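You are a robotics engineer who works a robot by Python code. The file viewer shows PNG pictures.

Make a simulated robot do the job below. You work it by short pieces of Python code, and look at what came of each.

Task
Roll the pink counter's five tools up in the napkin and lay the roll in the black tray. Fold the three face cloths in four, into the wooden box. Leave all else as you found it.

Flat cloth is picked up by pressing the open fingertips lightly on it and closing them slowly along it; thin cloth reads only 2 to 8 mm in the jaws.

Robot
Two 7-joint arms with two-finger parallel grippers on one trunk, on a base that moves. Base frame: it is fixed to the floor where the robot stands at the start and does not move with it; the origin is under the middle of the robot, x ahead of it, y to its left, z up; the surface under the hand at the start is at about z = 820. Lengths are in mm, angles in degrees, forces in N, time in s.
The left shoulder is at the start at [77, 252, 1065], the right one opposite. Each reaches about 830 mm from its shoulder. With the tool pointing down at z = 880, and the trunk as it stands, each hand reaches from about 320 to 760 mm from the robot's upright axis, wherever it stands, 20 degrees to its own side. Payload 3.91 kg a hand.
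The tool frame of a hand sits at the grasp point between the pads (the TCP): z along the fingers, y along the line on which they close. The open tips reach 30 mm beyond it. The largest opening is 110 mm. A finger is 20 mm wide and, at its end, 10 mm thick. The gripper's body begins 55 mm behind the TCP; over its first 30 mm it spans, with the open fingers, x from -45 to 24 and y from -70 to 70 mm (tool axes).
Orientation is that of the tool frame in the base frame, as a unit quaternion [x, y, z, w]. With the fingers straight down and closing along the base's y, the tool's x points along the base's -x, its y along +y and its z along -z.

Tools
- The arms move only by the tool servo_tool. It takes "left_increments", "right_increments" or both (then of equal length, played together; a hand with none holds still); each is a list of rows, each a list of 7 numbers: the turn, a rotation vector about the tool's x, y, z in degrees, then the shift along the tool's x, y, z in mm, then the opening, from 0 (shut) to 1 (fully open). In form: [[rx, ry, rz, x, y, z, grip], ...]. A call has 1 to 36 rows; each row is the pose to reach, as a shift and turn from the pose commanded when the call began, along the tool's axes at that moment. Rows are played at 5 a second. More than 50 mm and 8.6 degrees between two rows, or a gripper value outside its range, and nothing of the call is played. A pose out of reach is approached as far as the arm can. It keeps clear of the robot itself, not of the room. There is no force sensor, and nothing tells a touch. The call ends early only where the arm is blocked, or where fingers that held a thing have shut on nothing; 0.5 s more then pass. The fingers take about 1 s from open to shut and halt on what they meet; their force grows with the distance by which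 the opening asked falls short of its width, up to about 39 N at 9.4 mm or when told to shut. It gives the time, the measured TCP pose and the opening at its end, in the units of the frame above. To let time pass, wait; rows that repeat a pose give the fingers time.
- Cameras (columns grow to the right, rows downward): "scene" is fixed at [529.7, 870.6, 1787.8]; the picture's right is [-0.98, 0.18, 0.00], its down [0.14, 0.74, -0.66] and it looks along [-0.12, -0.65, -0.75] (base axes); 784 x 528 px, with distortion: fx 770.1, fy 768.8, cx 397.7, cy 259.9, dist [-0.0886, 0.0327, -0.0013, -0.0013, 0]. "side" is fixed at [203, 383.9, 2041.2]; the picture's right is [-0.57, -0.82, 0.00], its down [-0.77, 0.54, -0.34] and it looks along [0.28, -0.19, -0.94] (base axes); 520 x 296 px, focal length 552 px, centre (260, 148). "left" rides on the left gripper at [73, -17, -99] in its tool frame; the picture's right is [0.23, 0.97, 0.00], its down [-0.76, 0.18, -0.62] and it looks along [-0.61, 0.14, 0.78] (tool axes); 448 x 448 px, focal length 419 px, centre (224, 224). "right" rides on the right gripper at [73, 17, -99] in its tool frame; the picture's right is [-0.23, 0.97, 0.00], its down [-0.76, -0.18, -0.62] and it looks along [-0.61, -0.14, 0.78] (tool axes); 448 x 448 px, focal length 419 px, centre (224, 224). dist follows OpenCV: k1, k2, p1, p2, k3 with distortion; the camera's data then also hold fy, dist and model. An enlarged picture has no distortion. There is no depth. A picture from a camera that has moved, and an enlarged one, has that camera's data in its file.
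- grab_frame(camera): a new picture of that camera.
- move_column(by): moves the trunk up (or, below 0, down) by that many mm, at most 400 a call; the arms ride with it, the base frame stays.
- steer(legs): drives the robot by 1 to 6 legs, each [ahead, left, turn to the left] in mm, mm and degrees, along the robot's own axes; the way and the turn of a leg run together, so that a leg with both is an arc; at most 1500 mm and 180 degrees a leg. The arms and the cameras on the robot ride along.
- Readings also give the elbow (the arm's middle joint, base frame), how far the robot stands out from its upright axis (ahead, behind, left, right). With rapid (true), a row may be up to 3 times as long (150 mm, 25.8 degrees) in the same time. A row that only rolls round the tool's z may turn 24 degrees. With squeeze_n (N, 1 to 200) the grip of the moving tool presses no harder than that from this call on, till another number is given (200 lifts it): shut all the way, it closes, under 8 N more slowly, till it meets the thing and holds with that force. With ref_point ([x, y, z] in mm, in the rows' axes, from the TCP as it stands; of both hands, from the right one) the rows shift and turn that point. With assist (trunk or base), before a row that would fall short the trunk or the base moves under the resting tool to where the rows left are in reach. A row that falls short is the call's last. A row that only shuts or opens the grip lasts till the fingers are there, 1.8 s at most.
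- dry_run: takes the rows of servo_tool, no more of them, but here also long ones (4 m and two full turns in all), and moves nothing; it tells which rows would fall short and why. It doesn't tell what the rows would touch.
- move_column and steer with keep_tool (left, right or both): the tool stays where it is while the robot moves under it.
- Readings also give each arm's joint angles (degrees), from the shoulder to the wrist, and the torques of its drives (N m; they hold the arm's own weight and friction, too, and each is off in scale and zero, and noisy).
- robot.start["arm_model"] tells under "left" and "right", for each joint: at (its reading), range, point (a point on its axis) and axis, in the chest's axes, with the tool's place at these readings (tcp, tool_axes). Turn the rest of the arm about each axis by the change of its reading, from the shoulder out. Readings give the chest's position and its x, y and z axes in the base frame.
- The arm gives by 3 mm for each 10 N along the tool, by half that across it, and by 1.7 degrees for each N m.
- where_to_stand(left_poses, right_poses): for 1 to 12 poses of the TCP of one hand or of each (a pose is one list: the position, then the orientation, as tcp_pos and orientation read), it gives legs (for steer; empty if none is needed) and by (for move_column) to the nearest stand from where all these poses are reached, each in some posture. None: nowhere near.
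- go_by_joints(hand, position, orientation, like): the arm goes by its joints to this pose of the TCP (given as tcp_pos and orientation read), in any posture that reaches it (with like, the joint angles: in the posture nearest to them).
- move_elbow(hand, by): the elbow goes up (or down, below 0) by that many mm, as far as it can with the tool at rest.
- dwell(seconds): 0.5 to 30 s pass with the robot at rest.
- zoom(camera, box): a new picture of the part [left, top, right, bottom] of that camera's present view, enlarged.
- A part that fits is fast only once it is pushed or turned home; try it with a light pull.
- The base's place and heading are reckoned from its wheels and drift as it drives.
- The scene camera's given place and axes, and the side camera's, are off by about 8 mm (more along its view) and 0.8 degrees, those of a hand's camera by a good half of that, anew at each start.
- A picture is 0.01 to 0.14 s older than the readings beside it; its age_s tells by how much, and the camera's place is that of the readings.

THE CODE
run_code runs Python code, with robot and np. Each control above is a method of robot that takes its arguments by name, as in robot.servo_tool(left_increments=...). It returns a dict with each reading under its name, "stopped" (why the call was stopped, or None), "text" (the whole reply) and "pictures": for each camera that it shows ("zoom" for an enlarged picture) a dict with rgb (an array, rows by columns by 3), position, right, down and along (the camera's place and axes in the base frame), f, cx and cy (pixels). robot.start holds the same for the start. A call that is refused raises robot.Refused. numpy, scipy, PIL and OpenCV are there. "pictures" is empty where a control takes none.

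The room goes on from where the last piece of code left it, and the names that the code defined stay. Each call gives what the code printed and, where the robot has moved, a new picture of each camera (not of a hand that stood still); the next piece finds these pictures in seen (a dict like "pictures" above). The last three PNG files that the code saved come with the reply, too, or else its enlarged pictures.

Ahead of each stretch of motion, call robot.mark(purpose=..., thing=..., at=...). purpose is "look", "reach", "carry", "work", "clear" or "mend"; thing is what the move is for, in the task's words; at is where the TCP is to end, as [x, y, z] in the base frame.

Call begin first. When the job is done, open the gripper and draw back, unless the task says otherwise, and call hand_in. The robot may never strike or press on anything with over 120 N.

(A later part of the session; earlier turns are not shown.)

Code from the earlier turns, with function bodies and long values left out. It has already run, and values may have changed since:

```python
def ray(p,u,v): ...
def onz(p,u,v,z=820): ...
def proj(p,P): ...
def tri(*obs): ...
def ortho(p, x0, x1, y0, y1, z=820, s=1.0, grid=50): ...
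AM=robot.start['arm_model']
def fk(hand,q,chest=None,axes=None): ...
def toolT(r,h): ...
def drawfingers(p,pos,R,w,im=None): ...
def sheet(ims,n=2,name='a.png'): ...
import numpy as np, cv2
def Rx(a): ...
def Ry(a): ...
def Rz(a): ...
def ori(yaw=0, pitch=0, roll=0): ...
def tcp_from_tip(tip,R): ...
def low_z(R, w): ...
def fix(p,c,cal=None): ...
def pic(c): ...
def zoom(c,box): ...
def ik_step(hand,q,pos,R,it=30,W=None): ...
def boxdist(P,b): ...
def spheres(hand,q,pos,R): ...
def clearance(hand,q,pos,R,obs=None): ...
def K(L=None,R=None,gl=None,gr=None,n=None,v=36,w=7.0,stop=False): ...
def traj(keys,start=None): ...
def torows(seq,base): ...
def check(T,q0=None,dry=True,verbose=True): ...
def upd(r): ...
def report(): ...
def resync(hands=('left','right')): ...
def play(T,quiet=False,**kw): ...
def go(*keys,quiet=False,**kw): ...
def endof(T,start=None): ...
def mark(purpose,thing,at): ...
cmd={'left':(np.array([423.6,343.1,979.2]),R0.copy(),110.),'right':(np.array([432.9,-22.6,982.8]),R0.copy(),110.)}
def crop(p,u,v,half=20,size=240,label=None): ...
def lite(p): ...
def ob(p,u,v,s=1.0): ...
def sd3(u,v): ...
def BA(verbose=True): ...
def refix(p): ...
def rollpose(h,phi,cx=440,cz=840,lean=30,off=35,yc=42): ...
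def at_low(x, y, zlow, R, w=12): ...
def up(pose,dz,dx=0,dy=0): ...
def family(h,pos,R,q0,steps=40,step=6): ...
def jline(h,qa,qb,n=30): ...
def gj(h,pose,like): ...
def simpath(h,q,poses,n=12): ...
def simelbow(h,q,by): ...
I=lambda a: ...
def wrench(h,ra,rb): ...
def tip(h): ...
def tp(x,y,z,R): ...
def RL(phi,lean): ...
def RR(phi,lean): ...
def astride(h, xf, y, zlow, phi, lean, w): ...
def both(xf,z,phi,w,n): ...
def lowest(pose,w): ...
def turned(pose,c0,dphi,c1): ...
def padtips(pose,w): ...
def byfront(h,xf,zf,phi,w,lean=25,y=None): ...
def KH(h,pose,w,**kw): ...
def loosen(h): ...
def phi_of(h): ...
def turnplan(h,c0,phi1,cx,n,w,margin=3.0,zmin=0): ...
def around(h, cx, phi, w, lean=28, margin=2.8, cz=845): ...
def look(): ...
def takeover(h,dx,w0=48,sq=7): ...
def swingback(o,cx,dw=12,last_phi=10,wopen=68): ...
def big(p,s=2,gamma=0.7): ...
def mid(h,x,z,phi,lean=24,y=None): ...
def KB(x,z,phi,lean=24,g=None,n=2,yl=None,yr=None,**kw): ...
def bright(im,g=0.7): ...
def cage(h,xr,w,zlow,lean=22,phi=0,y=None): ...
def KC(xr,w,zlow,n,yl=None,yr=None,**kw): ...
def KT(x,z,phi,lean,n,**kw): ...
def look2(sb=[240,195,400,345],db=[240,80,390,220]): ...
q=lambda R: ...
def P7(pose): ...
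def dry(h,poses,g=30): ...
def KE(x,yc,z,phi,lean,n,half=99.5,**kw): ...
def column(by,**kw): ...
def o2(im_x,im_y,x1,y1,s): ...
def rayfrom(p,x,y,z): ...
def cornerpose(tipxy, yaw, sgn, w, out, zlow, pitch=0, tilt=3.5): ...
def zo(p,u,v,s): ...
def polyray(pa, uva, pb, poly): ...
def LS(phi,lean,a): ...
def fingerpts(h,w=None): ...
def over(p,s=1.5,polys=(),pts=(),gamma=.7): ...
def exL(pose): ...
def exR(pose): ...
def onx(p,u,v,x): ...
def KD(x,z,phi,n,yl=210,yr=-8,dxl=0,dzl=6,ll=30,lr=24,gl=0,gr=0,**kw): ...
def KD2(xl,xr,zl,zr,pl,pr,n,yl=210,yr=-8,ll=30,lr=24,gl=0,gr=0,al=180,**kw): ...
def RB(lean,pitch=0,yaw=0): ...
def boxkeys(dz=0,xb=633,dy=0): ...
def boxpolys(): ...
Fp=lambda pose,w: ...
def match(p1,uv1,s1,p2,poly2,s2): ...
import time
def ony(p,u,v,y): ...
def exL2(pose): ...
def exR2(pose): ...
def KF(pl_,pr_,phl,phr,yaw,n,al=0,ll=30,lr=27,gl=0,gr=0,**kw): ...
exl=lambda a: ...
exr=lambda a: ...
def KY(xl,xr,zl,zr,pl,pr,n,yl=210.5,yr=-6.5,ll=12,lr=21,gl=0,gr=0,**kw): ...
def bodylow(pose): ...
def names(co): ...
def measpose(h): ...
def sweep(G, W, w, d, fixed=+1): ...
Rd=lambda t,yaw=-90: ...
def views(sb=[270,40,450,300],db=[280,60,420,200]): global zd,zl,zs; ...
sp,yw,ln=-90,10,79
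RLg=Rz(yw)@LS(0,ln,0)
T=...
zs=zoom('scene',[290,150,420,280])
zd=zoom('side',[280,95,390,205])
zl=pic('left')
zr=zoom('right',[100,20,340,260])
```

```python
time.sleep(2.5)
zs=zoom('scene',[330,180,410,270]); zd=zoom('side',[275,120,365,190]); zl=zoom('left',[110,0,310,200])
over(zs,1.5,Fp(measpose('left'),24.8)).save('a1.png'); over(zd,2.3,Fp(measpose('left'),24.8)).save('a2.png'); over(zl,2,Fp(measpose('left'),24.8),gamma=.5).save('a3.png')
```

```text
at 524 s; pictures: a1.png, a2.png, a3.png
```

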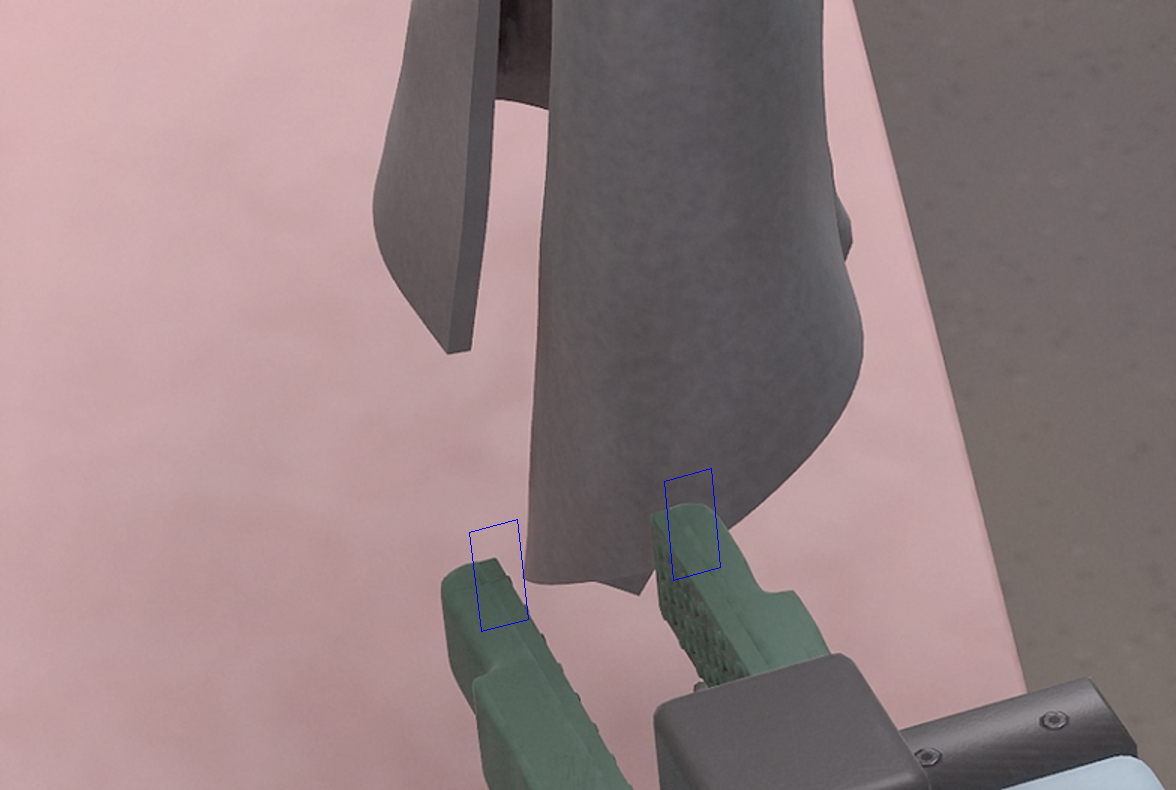

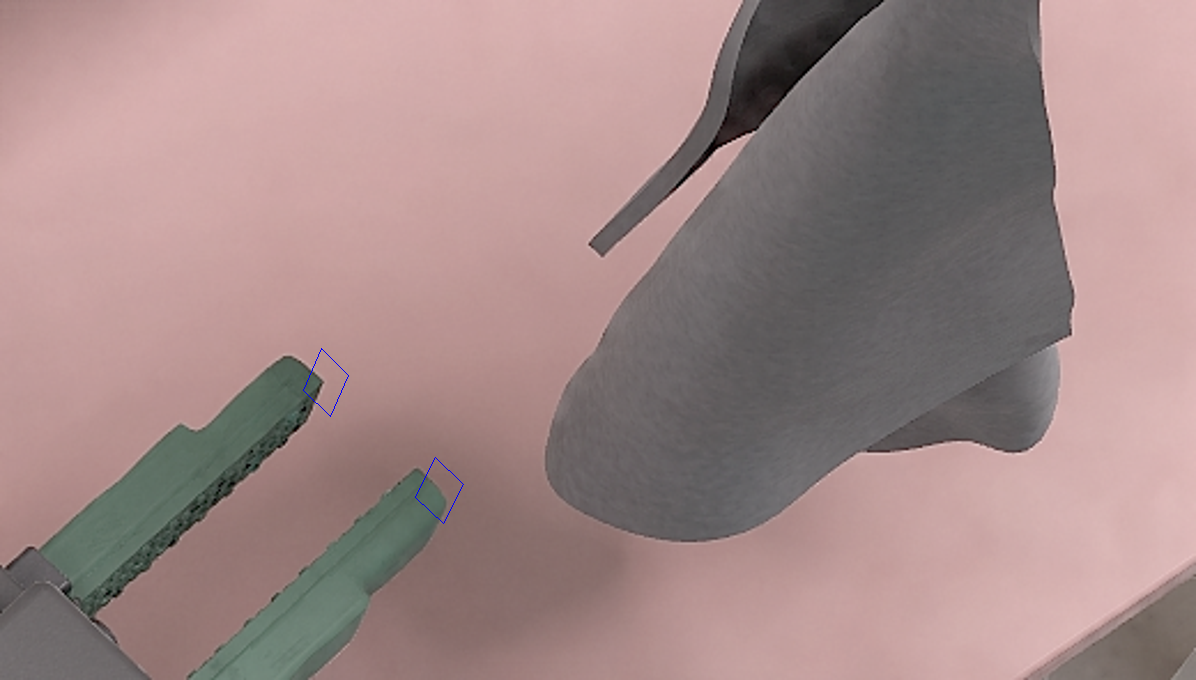

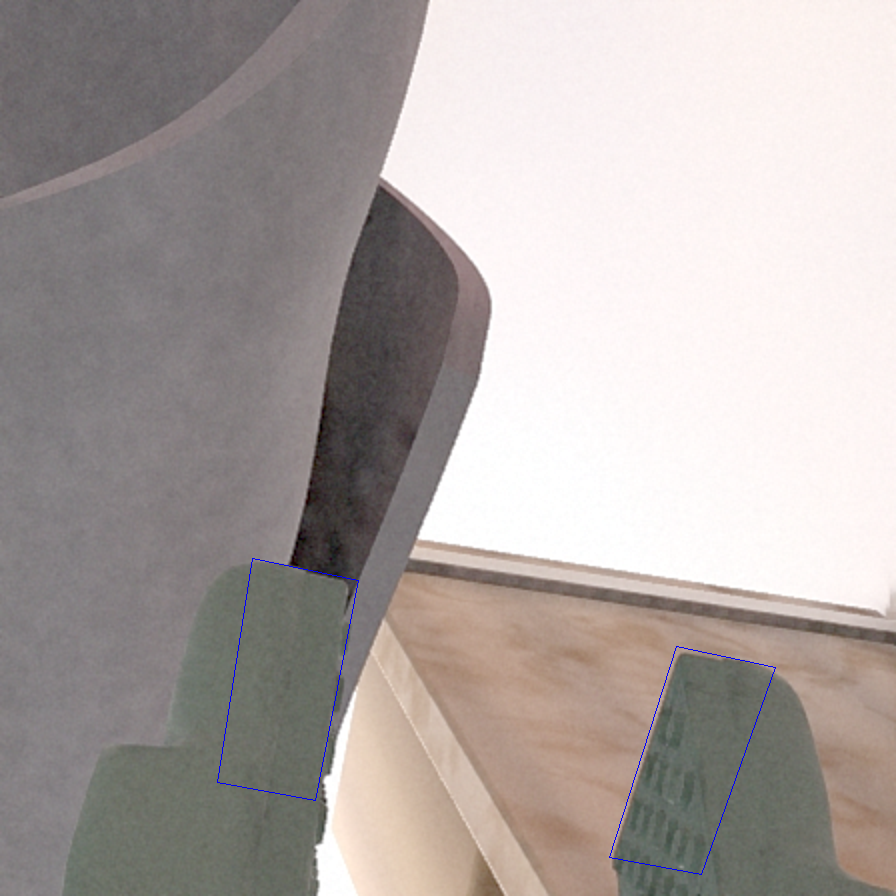

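```python
C,e=tri(zo(zs,459,352,1.5),zo(zd,596,250,2.3)); print('C',C,e)
f1=tri(zo(zs,494,558,1.5),zo(zd,321,382,2.3)); f2=tri(zo(zs,654,515,1.5),zo(zd,417,468,2.3)); print(f1,f2)
F=np.array(Fp(measpose('left'),24.8)); print(F[:,0],F[:,1])
off=(F[0,0]+F[1,0])/2-(f1[0]+f2[0])/2; print('off',off,'C told',C+off)
print('C left cam',tri(zo(zs,459,352,1.5),zo(zl,458,378,2)),tri(zo(zd,596,250,2.3),zo(zl,458,378,2)))
for uv in [(410,290),(380,240),(374,210)]:
    print('low edge',match(zs,uv,1.5,zl,[(478,378),(490,320),(487,290),(460,245),(420,205),(382,178)],2))
for uv in [(476,200),(484,80),(488,5)]:
    print('free edge',match(zs,uv,1.5,zd,[(596,250),(650,195),(700,140),(720,100),(730,50),(750,0)],2.3))
```

```text
C [447.1  70.8 967.8] [0.8, 0.8]
(array([450.1, 142.1, 993. ]), [0.8, 0.8]) (array([423.7, 136.5, 992.6]), [0.5, 0.5])
[[421.9 133.4 997.3]
 [446.3 137.9 997.3]] [[421.2 137.2 977.6]
 [445.6 141.6 977.6]]
off [-2.8 -3.7  4.5] C told [444.4  67.1 972.3]
C left cam (array([444.7,  72.5, 971.8]), [3.6, 3.6]) (array([443.2,  72.2, 973.1]), [2.0, 2.0])
low edge (array([451.1,  53.3, 968.5]), 6.2)
low edge (array([454.4,  41.4, 969.6]), 6.8)
low edge (array([455.2,  35.3, 970.6]), 5.4)
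free edge (array([442.9,  65.1, 997.8]), 0.2)
free edge (array([ 440.2,   61.5, 1021.3]), 0.2)
free edge (array([ 438.8,   59.1, 1035.6]), 0.0)
at 524 s; pictures: none, as the robot has not moved
```

```python
RLg=Rz(12)@LS(0,79,0)
Gt=np.array([452.5,46,979.5]); zdir=RLg[:,2]
T=traj([K(L=tp(*(Gt-zdir*34),RLg),gl=22,n=6)])
check(T,dry=False)
play(T)
time.sleep(1)
zs=zoom('scene',[325,175,405,255]); zd=zoom('side',[285,110,365,180]); zl=zoom('left',[110,30,330,250])
sheet([big(zs,1.2),big(zd,1.8),big(zl,1.4,.5)],2,'b1.png')
```

```text
left 6 rows; ikerr 0.1 q [57, 54, -68, 106, 142, -28, -86] elbow [185, 503, 1085] {}
left tcp [439.8 107.4 991.3] err [ 0.4 -0.1 -0.4] rot [-0.2  0.1 -0.1] w 21.8 q [54, 53, -63, 107, 137, -30, -82] elb [180, 500, 1073]
right tcp [ 418.7   40.4 1231.8] err [ 0.5  0.4 -2.2] rot [-0.2 -0.1 -0. ] w 2.4 q [139, 6, -99, 92, -70, 83, 83] elb [299, -259, 1426]
t 525.6 chest [5.7, 0.0, 1239.4] stopped None
at 527 s; pictures: scene, left, side, b1.png
```

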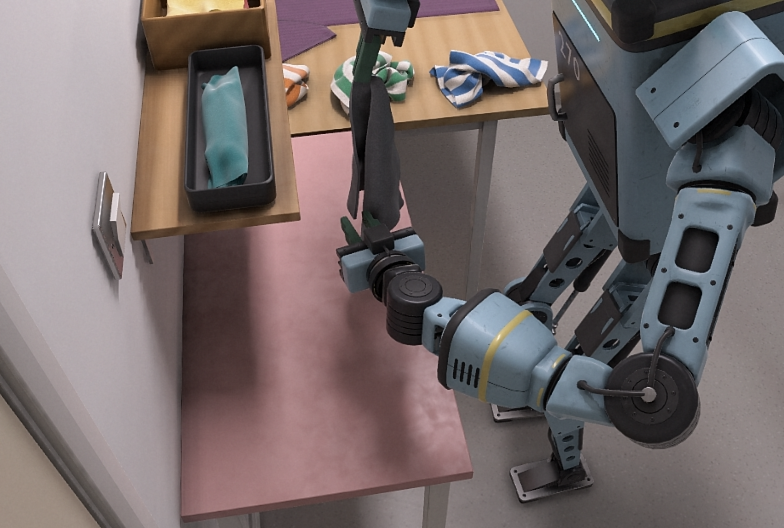

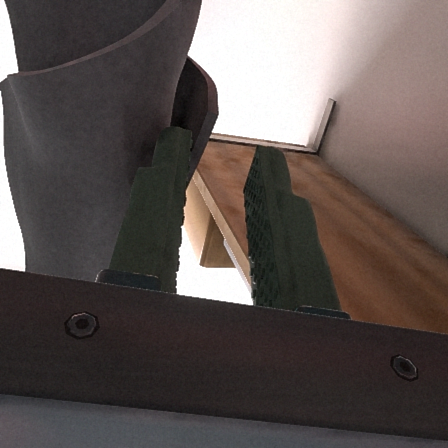

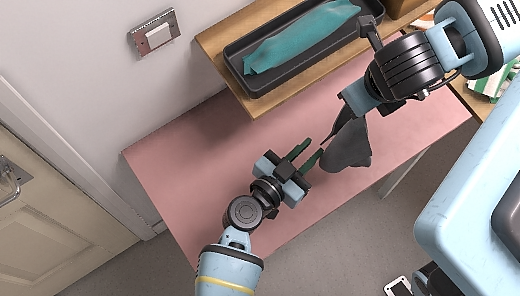

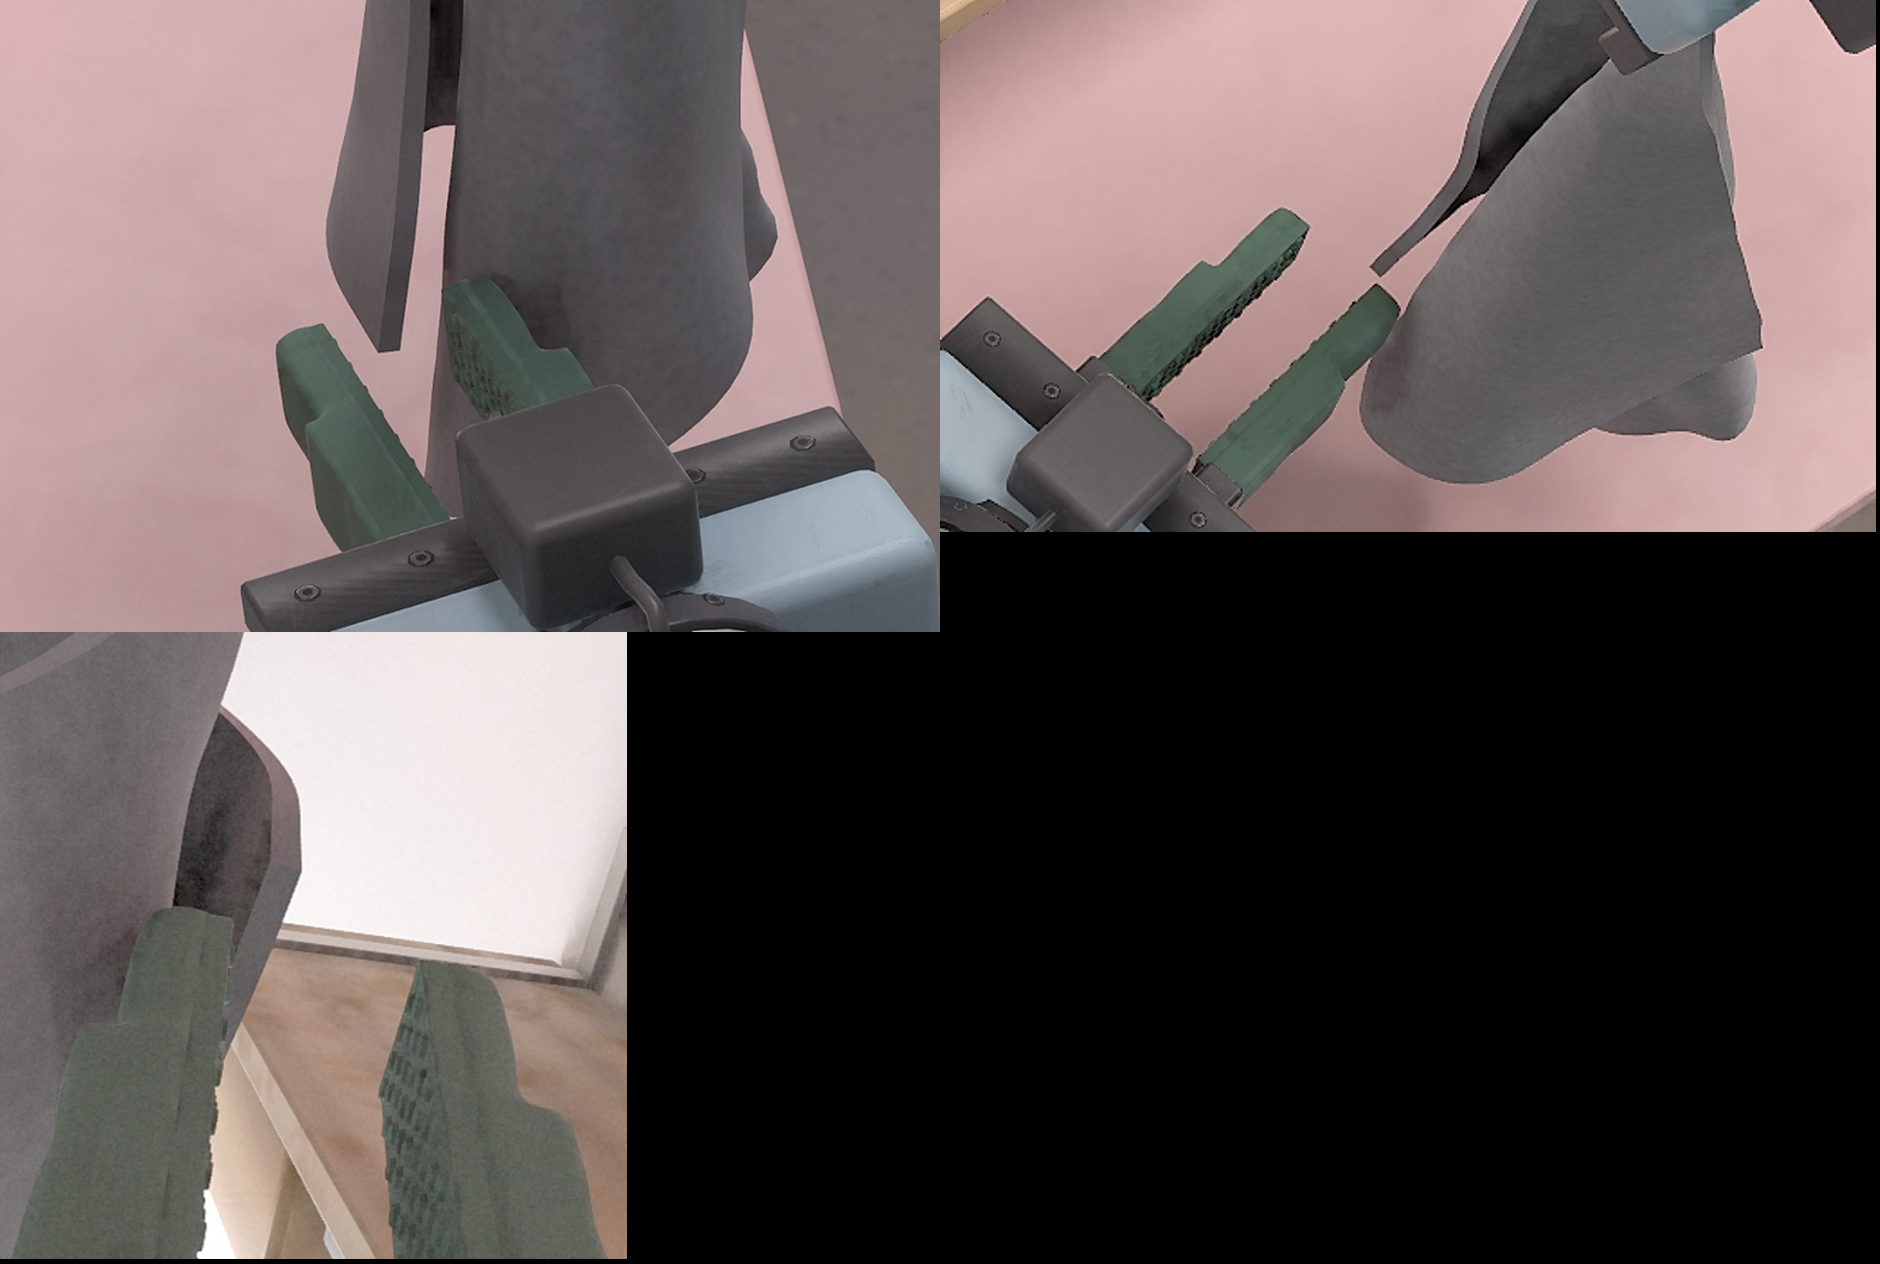

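```python
C,e=tri(zo(zs,389,351,1.2),zo(zd,436,270,1.8)); print('C',C,e)
f1=tri(zo(zs,323,324,1.2),zo(zd,368,226,1.8)); f2=tri(zo(zs,443,291,1.2),zo(zd,437,284,1.8)); print(f1,f2)
mp=measpose('left'); F=np.array(Fp(mp,21.8))
off=(F[0,0]+F[1,0])/2-(f1[0]+f2[0])/2; Ct=C+off; print('off',off,'C told',Ct,'in tool',mp[1].T@(Ct-mp[0]))
for uv in [(411,200),(415,100)]:
    X=match(zs,uv,1.2,zd,[(436,270),(490,212),(520,175),(533,135),(555,70),(590,0)],1.8); print(X, mp[1].T@(X[0]+off-mp[0]))
```

```text
C [447.2  68.  966.2] [1.3, 1.3]
(array([461.1,  83.4, 991.4]), [0.6, 0.6]) (array([438. ,  77.4, 990.1]), [0.7, 0.7])
off [-3.3 -3.7  4.7] C told [443.9  64.3 970.9] in tool [12.  -4.8 46.1]
(array([ 442.2,   62.3, 1000.1]), 0.2) [-22.2 -10.9  44.2]
(array([ 440.1,   59.1, 1022. ]), 0.2) [-44.2 -13.7  42.7]
at 527 s; pictures: none, as the robot has not moved
```

```python
p0,Rl=cmd['left'][0].copy(),cmd['left'][1].copy()
Rl2=Rl@Rz(9)
T=traj([K(L=(p0+Rl@[3,-1,10],Rl2),gl=22,n=2),K(L=(p0+Rl@[4,0,38],Rl2),gl=22,n=4)])
play(T)
zs=zoom('scene',[325,165,405,245]); zd=zoom('side',[285,110,365,180]); zl=zoom('left',[110,30,330,250])
sheet([big(zs,1.2),big(zd,1.8),big(zl,1.4,.5)],2,'b1.png')
```

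```text
left tcp [447.1  71.2 980.7] err [ 0.1 -0.5  0.2] rot [-0.1 -0.1  0.2] w 21.8 q [55, 47, -65, 104, 132, -26, -88] elb [198, 477, 1059]
right tcp [ 418.7   40.3 1232.2] err [ 0.5  0.3 -1.8] rot [-0.2 -0.1 -0. ] w 2.4 q [139, 6, -99, 92, -70, 83, 83] elb [299, -259, 1426]
t 528.8 chest [5.6, 0.0, 1239.6] stopped None
at 529 s; pictures: scene, left, side, b1.png
```

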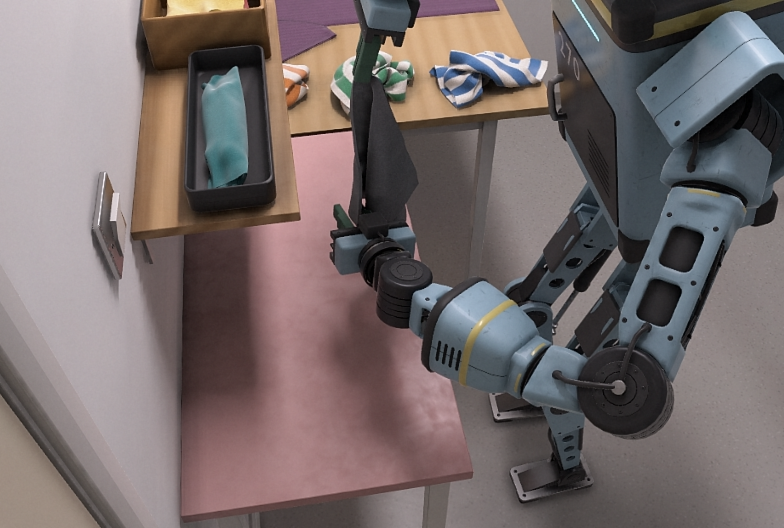

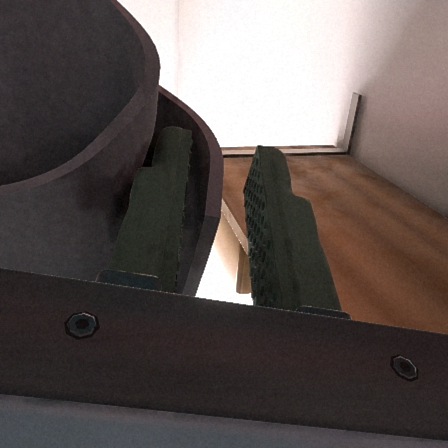

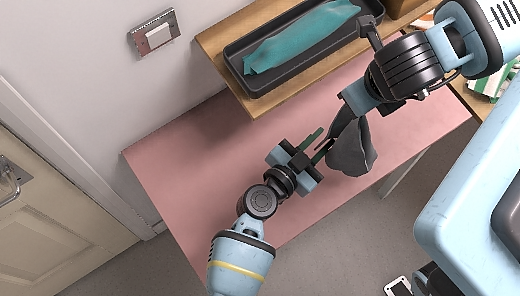

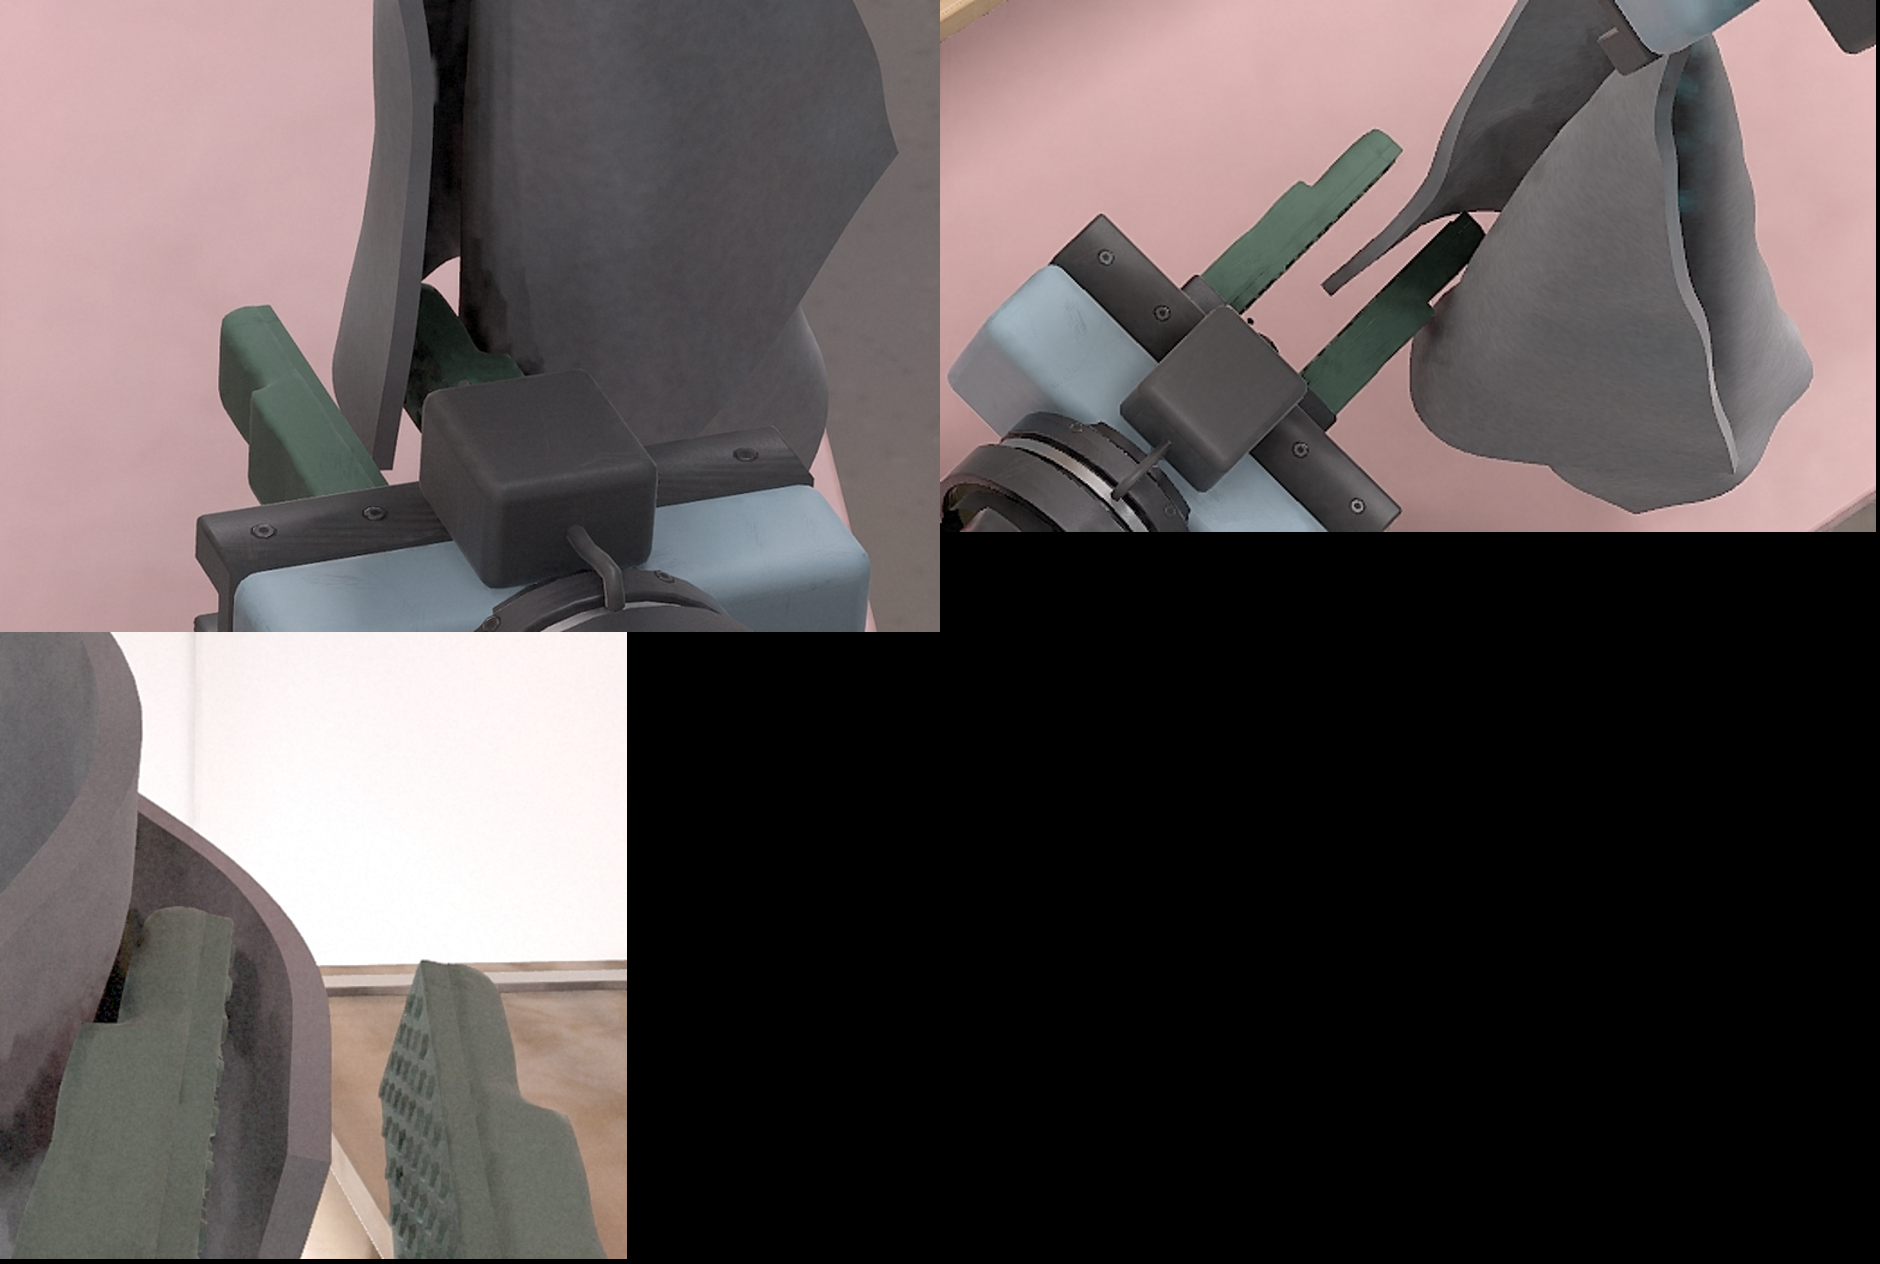

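```python
mp=measpose('left')
C,e=tri(zo(zs,383,470,1.2),zo(zd,386,290,1.8)); Ct=C+off; print('C',Ct,e,'in tool',mp[1].T@(Ct-mp[0]))
C2,e=tri(zo(zl,309,528,1.4),zo(zd,386,290,1.8)); print(C2,e,mp[1].T@(C2-mp[0]))
time.sleep(1.5)
zs=zoom('scene',[325,165,405,245]); zd=zoom('side',[285,110,365,180]); zl=zoom('left',[110,30,330,250])
sheet([big(zs,1.2),big(zd,1.8),big(zl,1.4,.5)],2,'b1.png')
```

```text
C [446.3  80.2 976.3] [2.0, 2.0] in tool [ 6.1  0.2 -7.9]
[445.1  85.1 974.6] [2.0, 2.0] [  8.7  -0.3 -12.6]
at 531 s; pictures: b1.png
```

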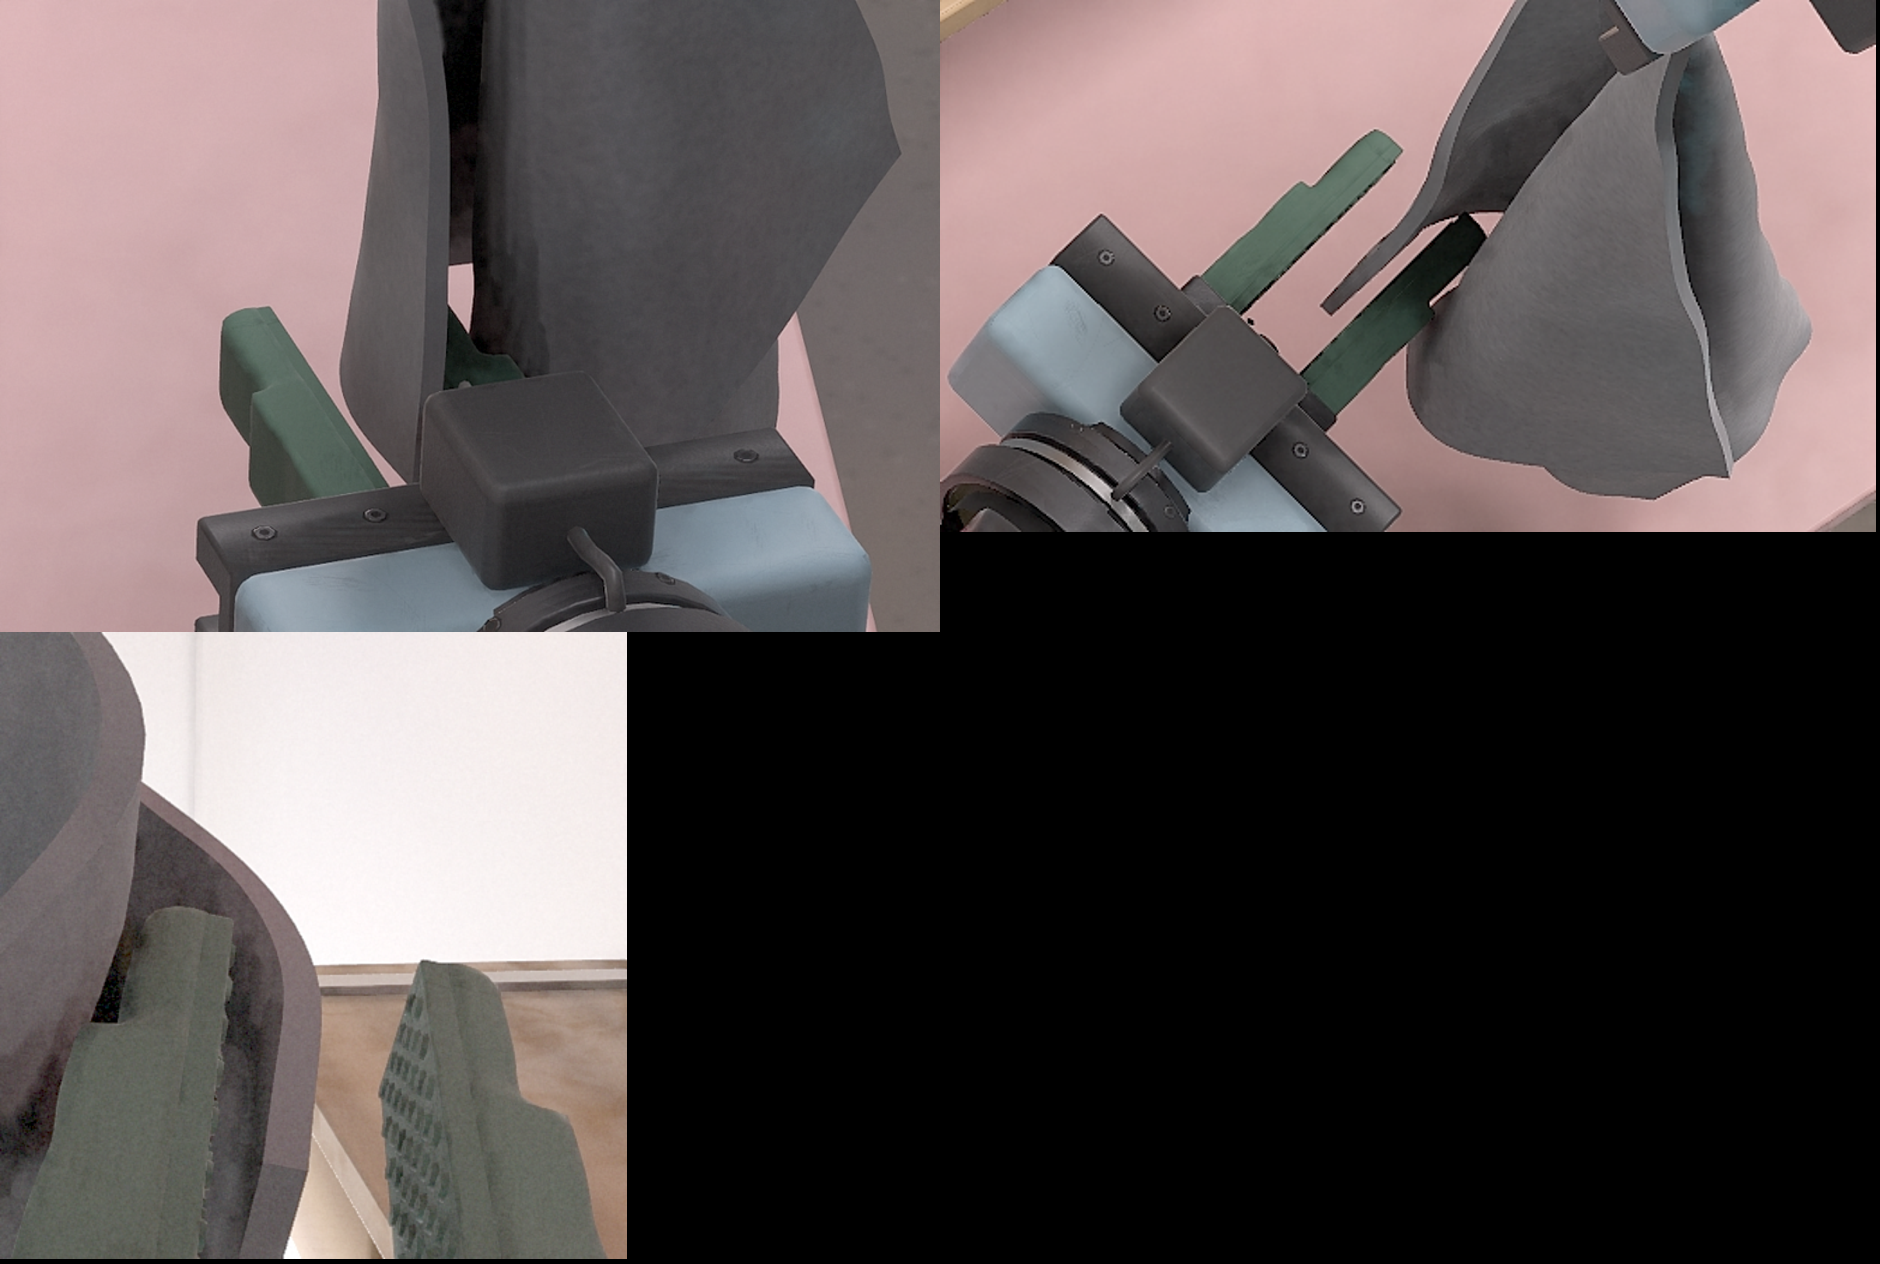

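```python
p0,Rl=cmd['left'][0].copy(),cmd['left'][1].copy()
play(traj([K(L=(p0+Rl@[0,0,-9],Rl),gl=22,n=3)]))
time.sleep(1.0)
zs=zoom('scene',[325,165,405,245]); zd=zoom('side',[285,110,365,180]); zl=zoom('left',[110,30,330,250])
sheet([big(zs,1.2),big(zd,1.8),big(zl,1.4,.5)],2,'b1.png')
```

```text
left tcp [445.   79.9 982.3] err [-0.2 -0.5  0. ] rot [-0.1 -0.   0.4] w 21.8 q [54, 48, -64, 105, 133, -27, -88] elb [193, 483, 1061]
right tcp [ 418.8   40.3 1231.9] err [ 0.6  0.3 -2.1] rot [-0.2 -0.1 -0.1] w 2.4 q [139, 6, -99, 92, -70, 83, 83] elb [299, -260, 1426]
t 532.2 chest [5.7, 0.0, 1239.3] stopped None
at 534 s; pictures: scene, left, side, b1.png
```

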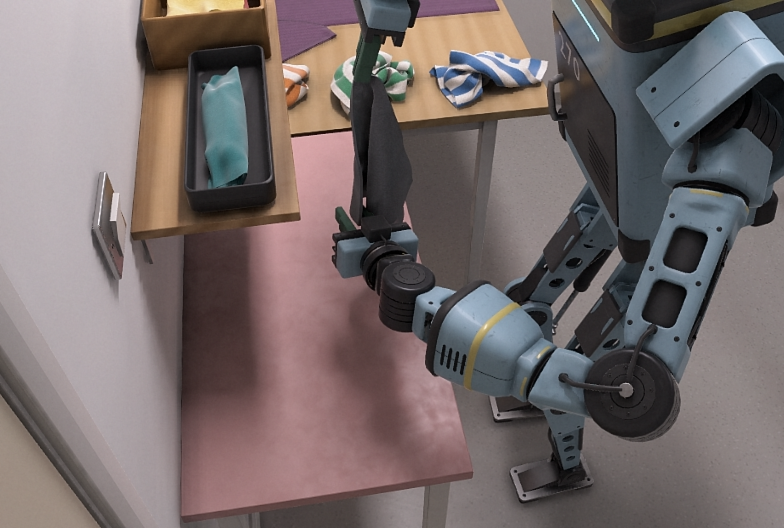

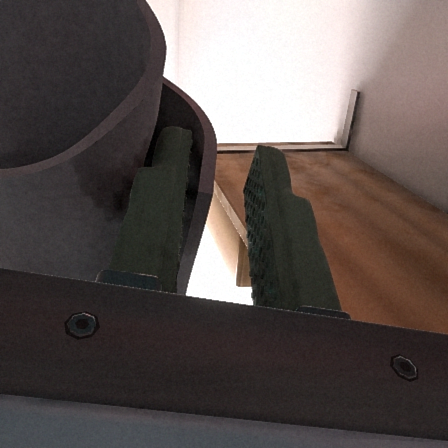

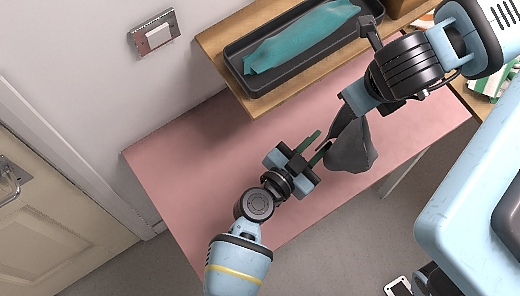

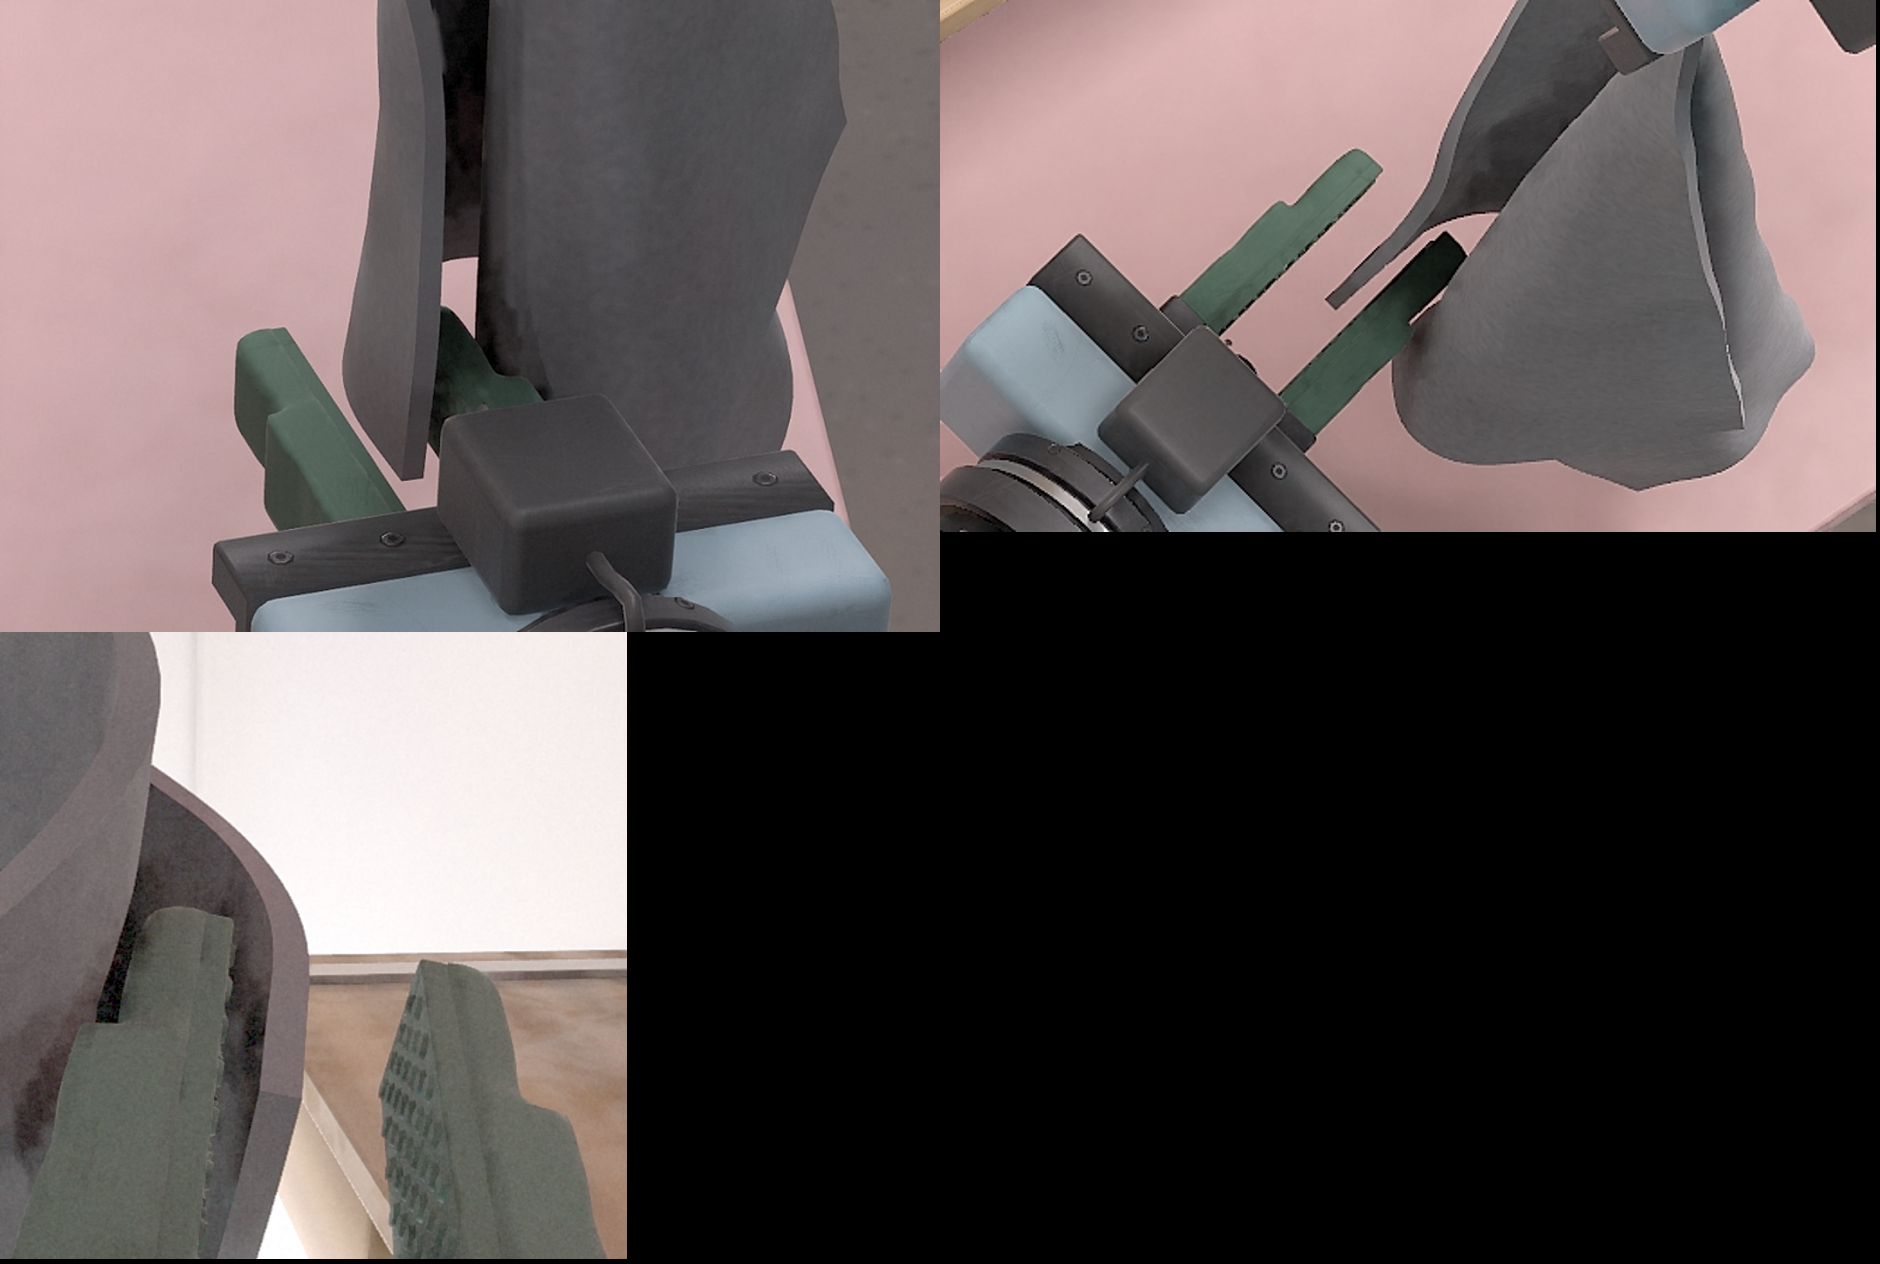

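```python
mp=measpose('left')
C,e=tri(zo(zs,413,479,1.2),zo(zd,391,304,1.8)); print('in tool',mp[1].T@(C+off-mp[0]))
p0,Rl=cmd['left'][0].copy(),cmd['left'][1].copy()
p1=p0+Rl@[0,-1,-9]
T={'left':[(p0+(p1-p0)*f,Rl,float(g)) for f,g in [(.4,22),(.85,19),(1,14),(1,7),(1,0),(1,0),(1,0)]]}
play(T,squeeze_n=30)
zs=zoom('scene',[325,165,405,245]); zd=zoom('side',[285,110,365,180]); zl=zoom('left',[110,30,330,250])
sheet([big(zs,1.2),big(zd,1.8),big(zl,1.4,.5)],2,'b1.png')
```

```text
in tool [ 7.1 -4.  -0.8]
left tcp [441.8  88.4 983.6] err [-0.6 -0.4 -0.2] rot [-0.1 -0.   0.4] w 2.7 q [53, 50, -63, 106, 133, -28, -89] elb [187, 488, 1062]
right tcp [ 418.8   40.3 1231.9] err [ 0.6  0.3 -2.1] rot [-0.2 -0.1 -0.1] w 2.4 q [139, 6, -99, 92, -70, 83, 83] elb [299, -260, 1426]
t 535.3 chest [5.8, 0.0, 1239.3] stopped None
at 536 s; pictures: scene, left, side, b1.png
```

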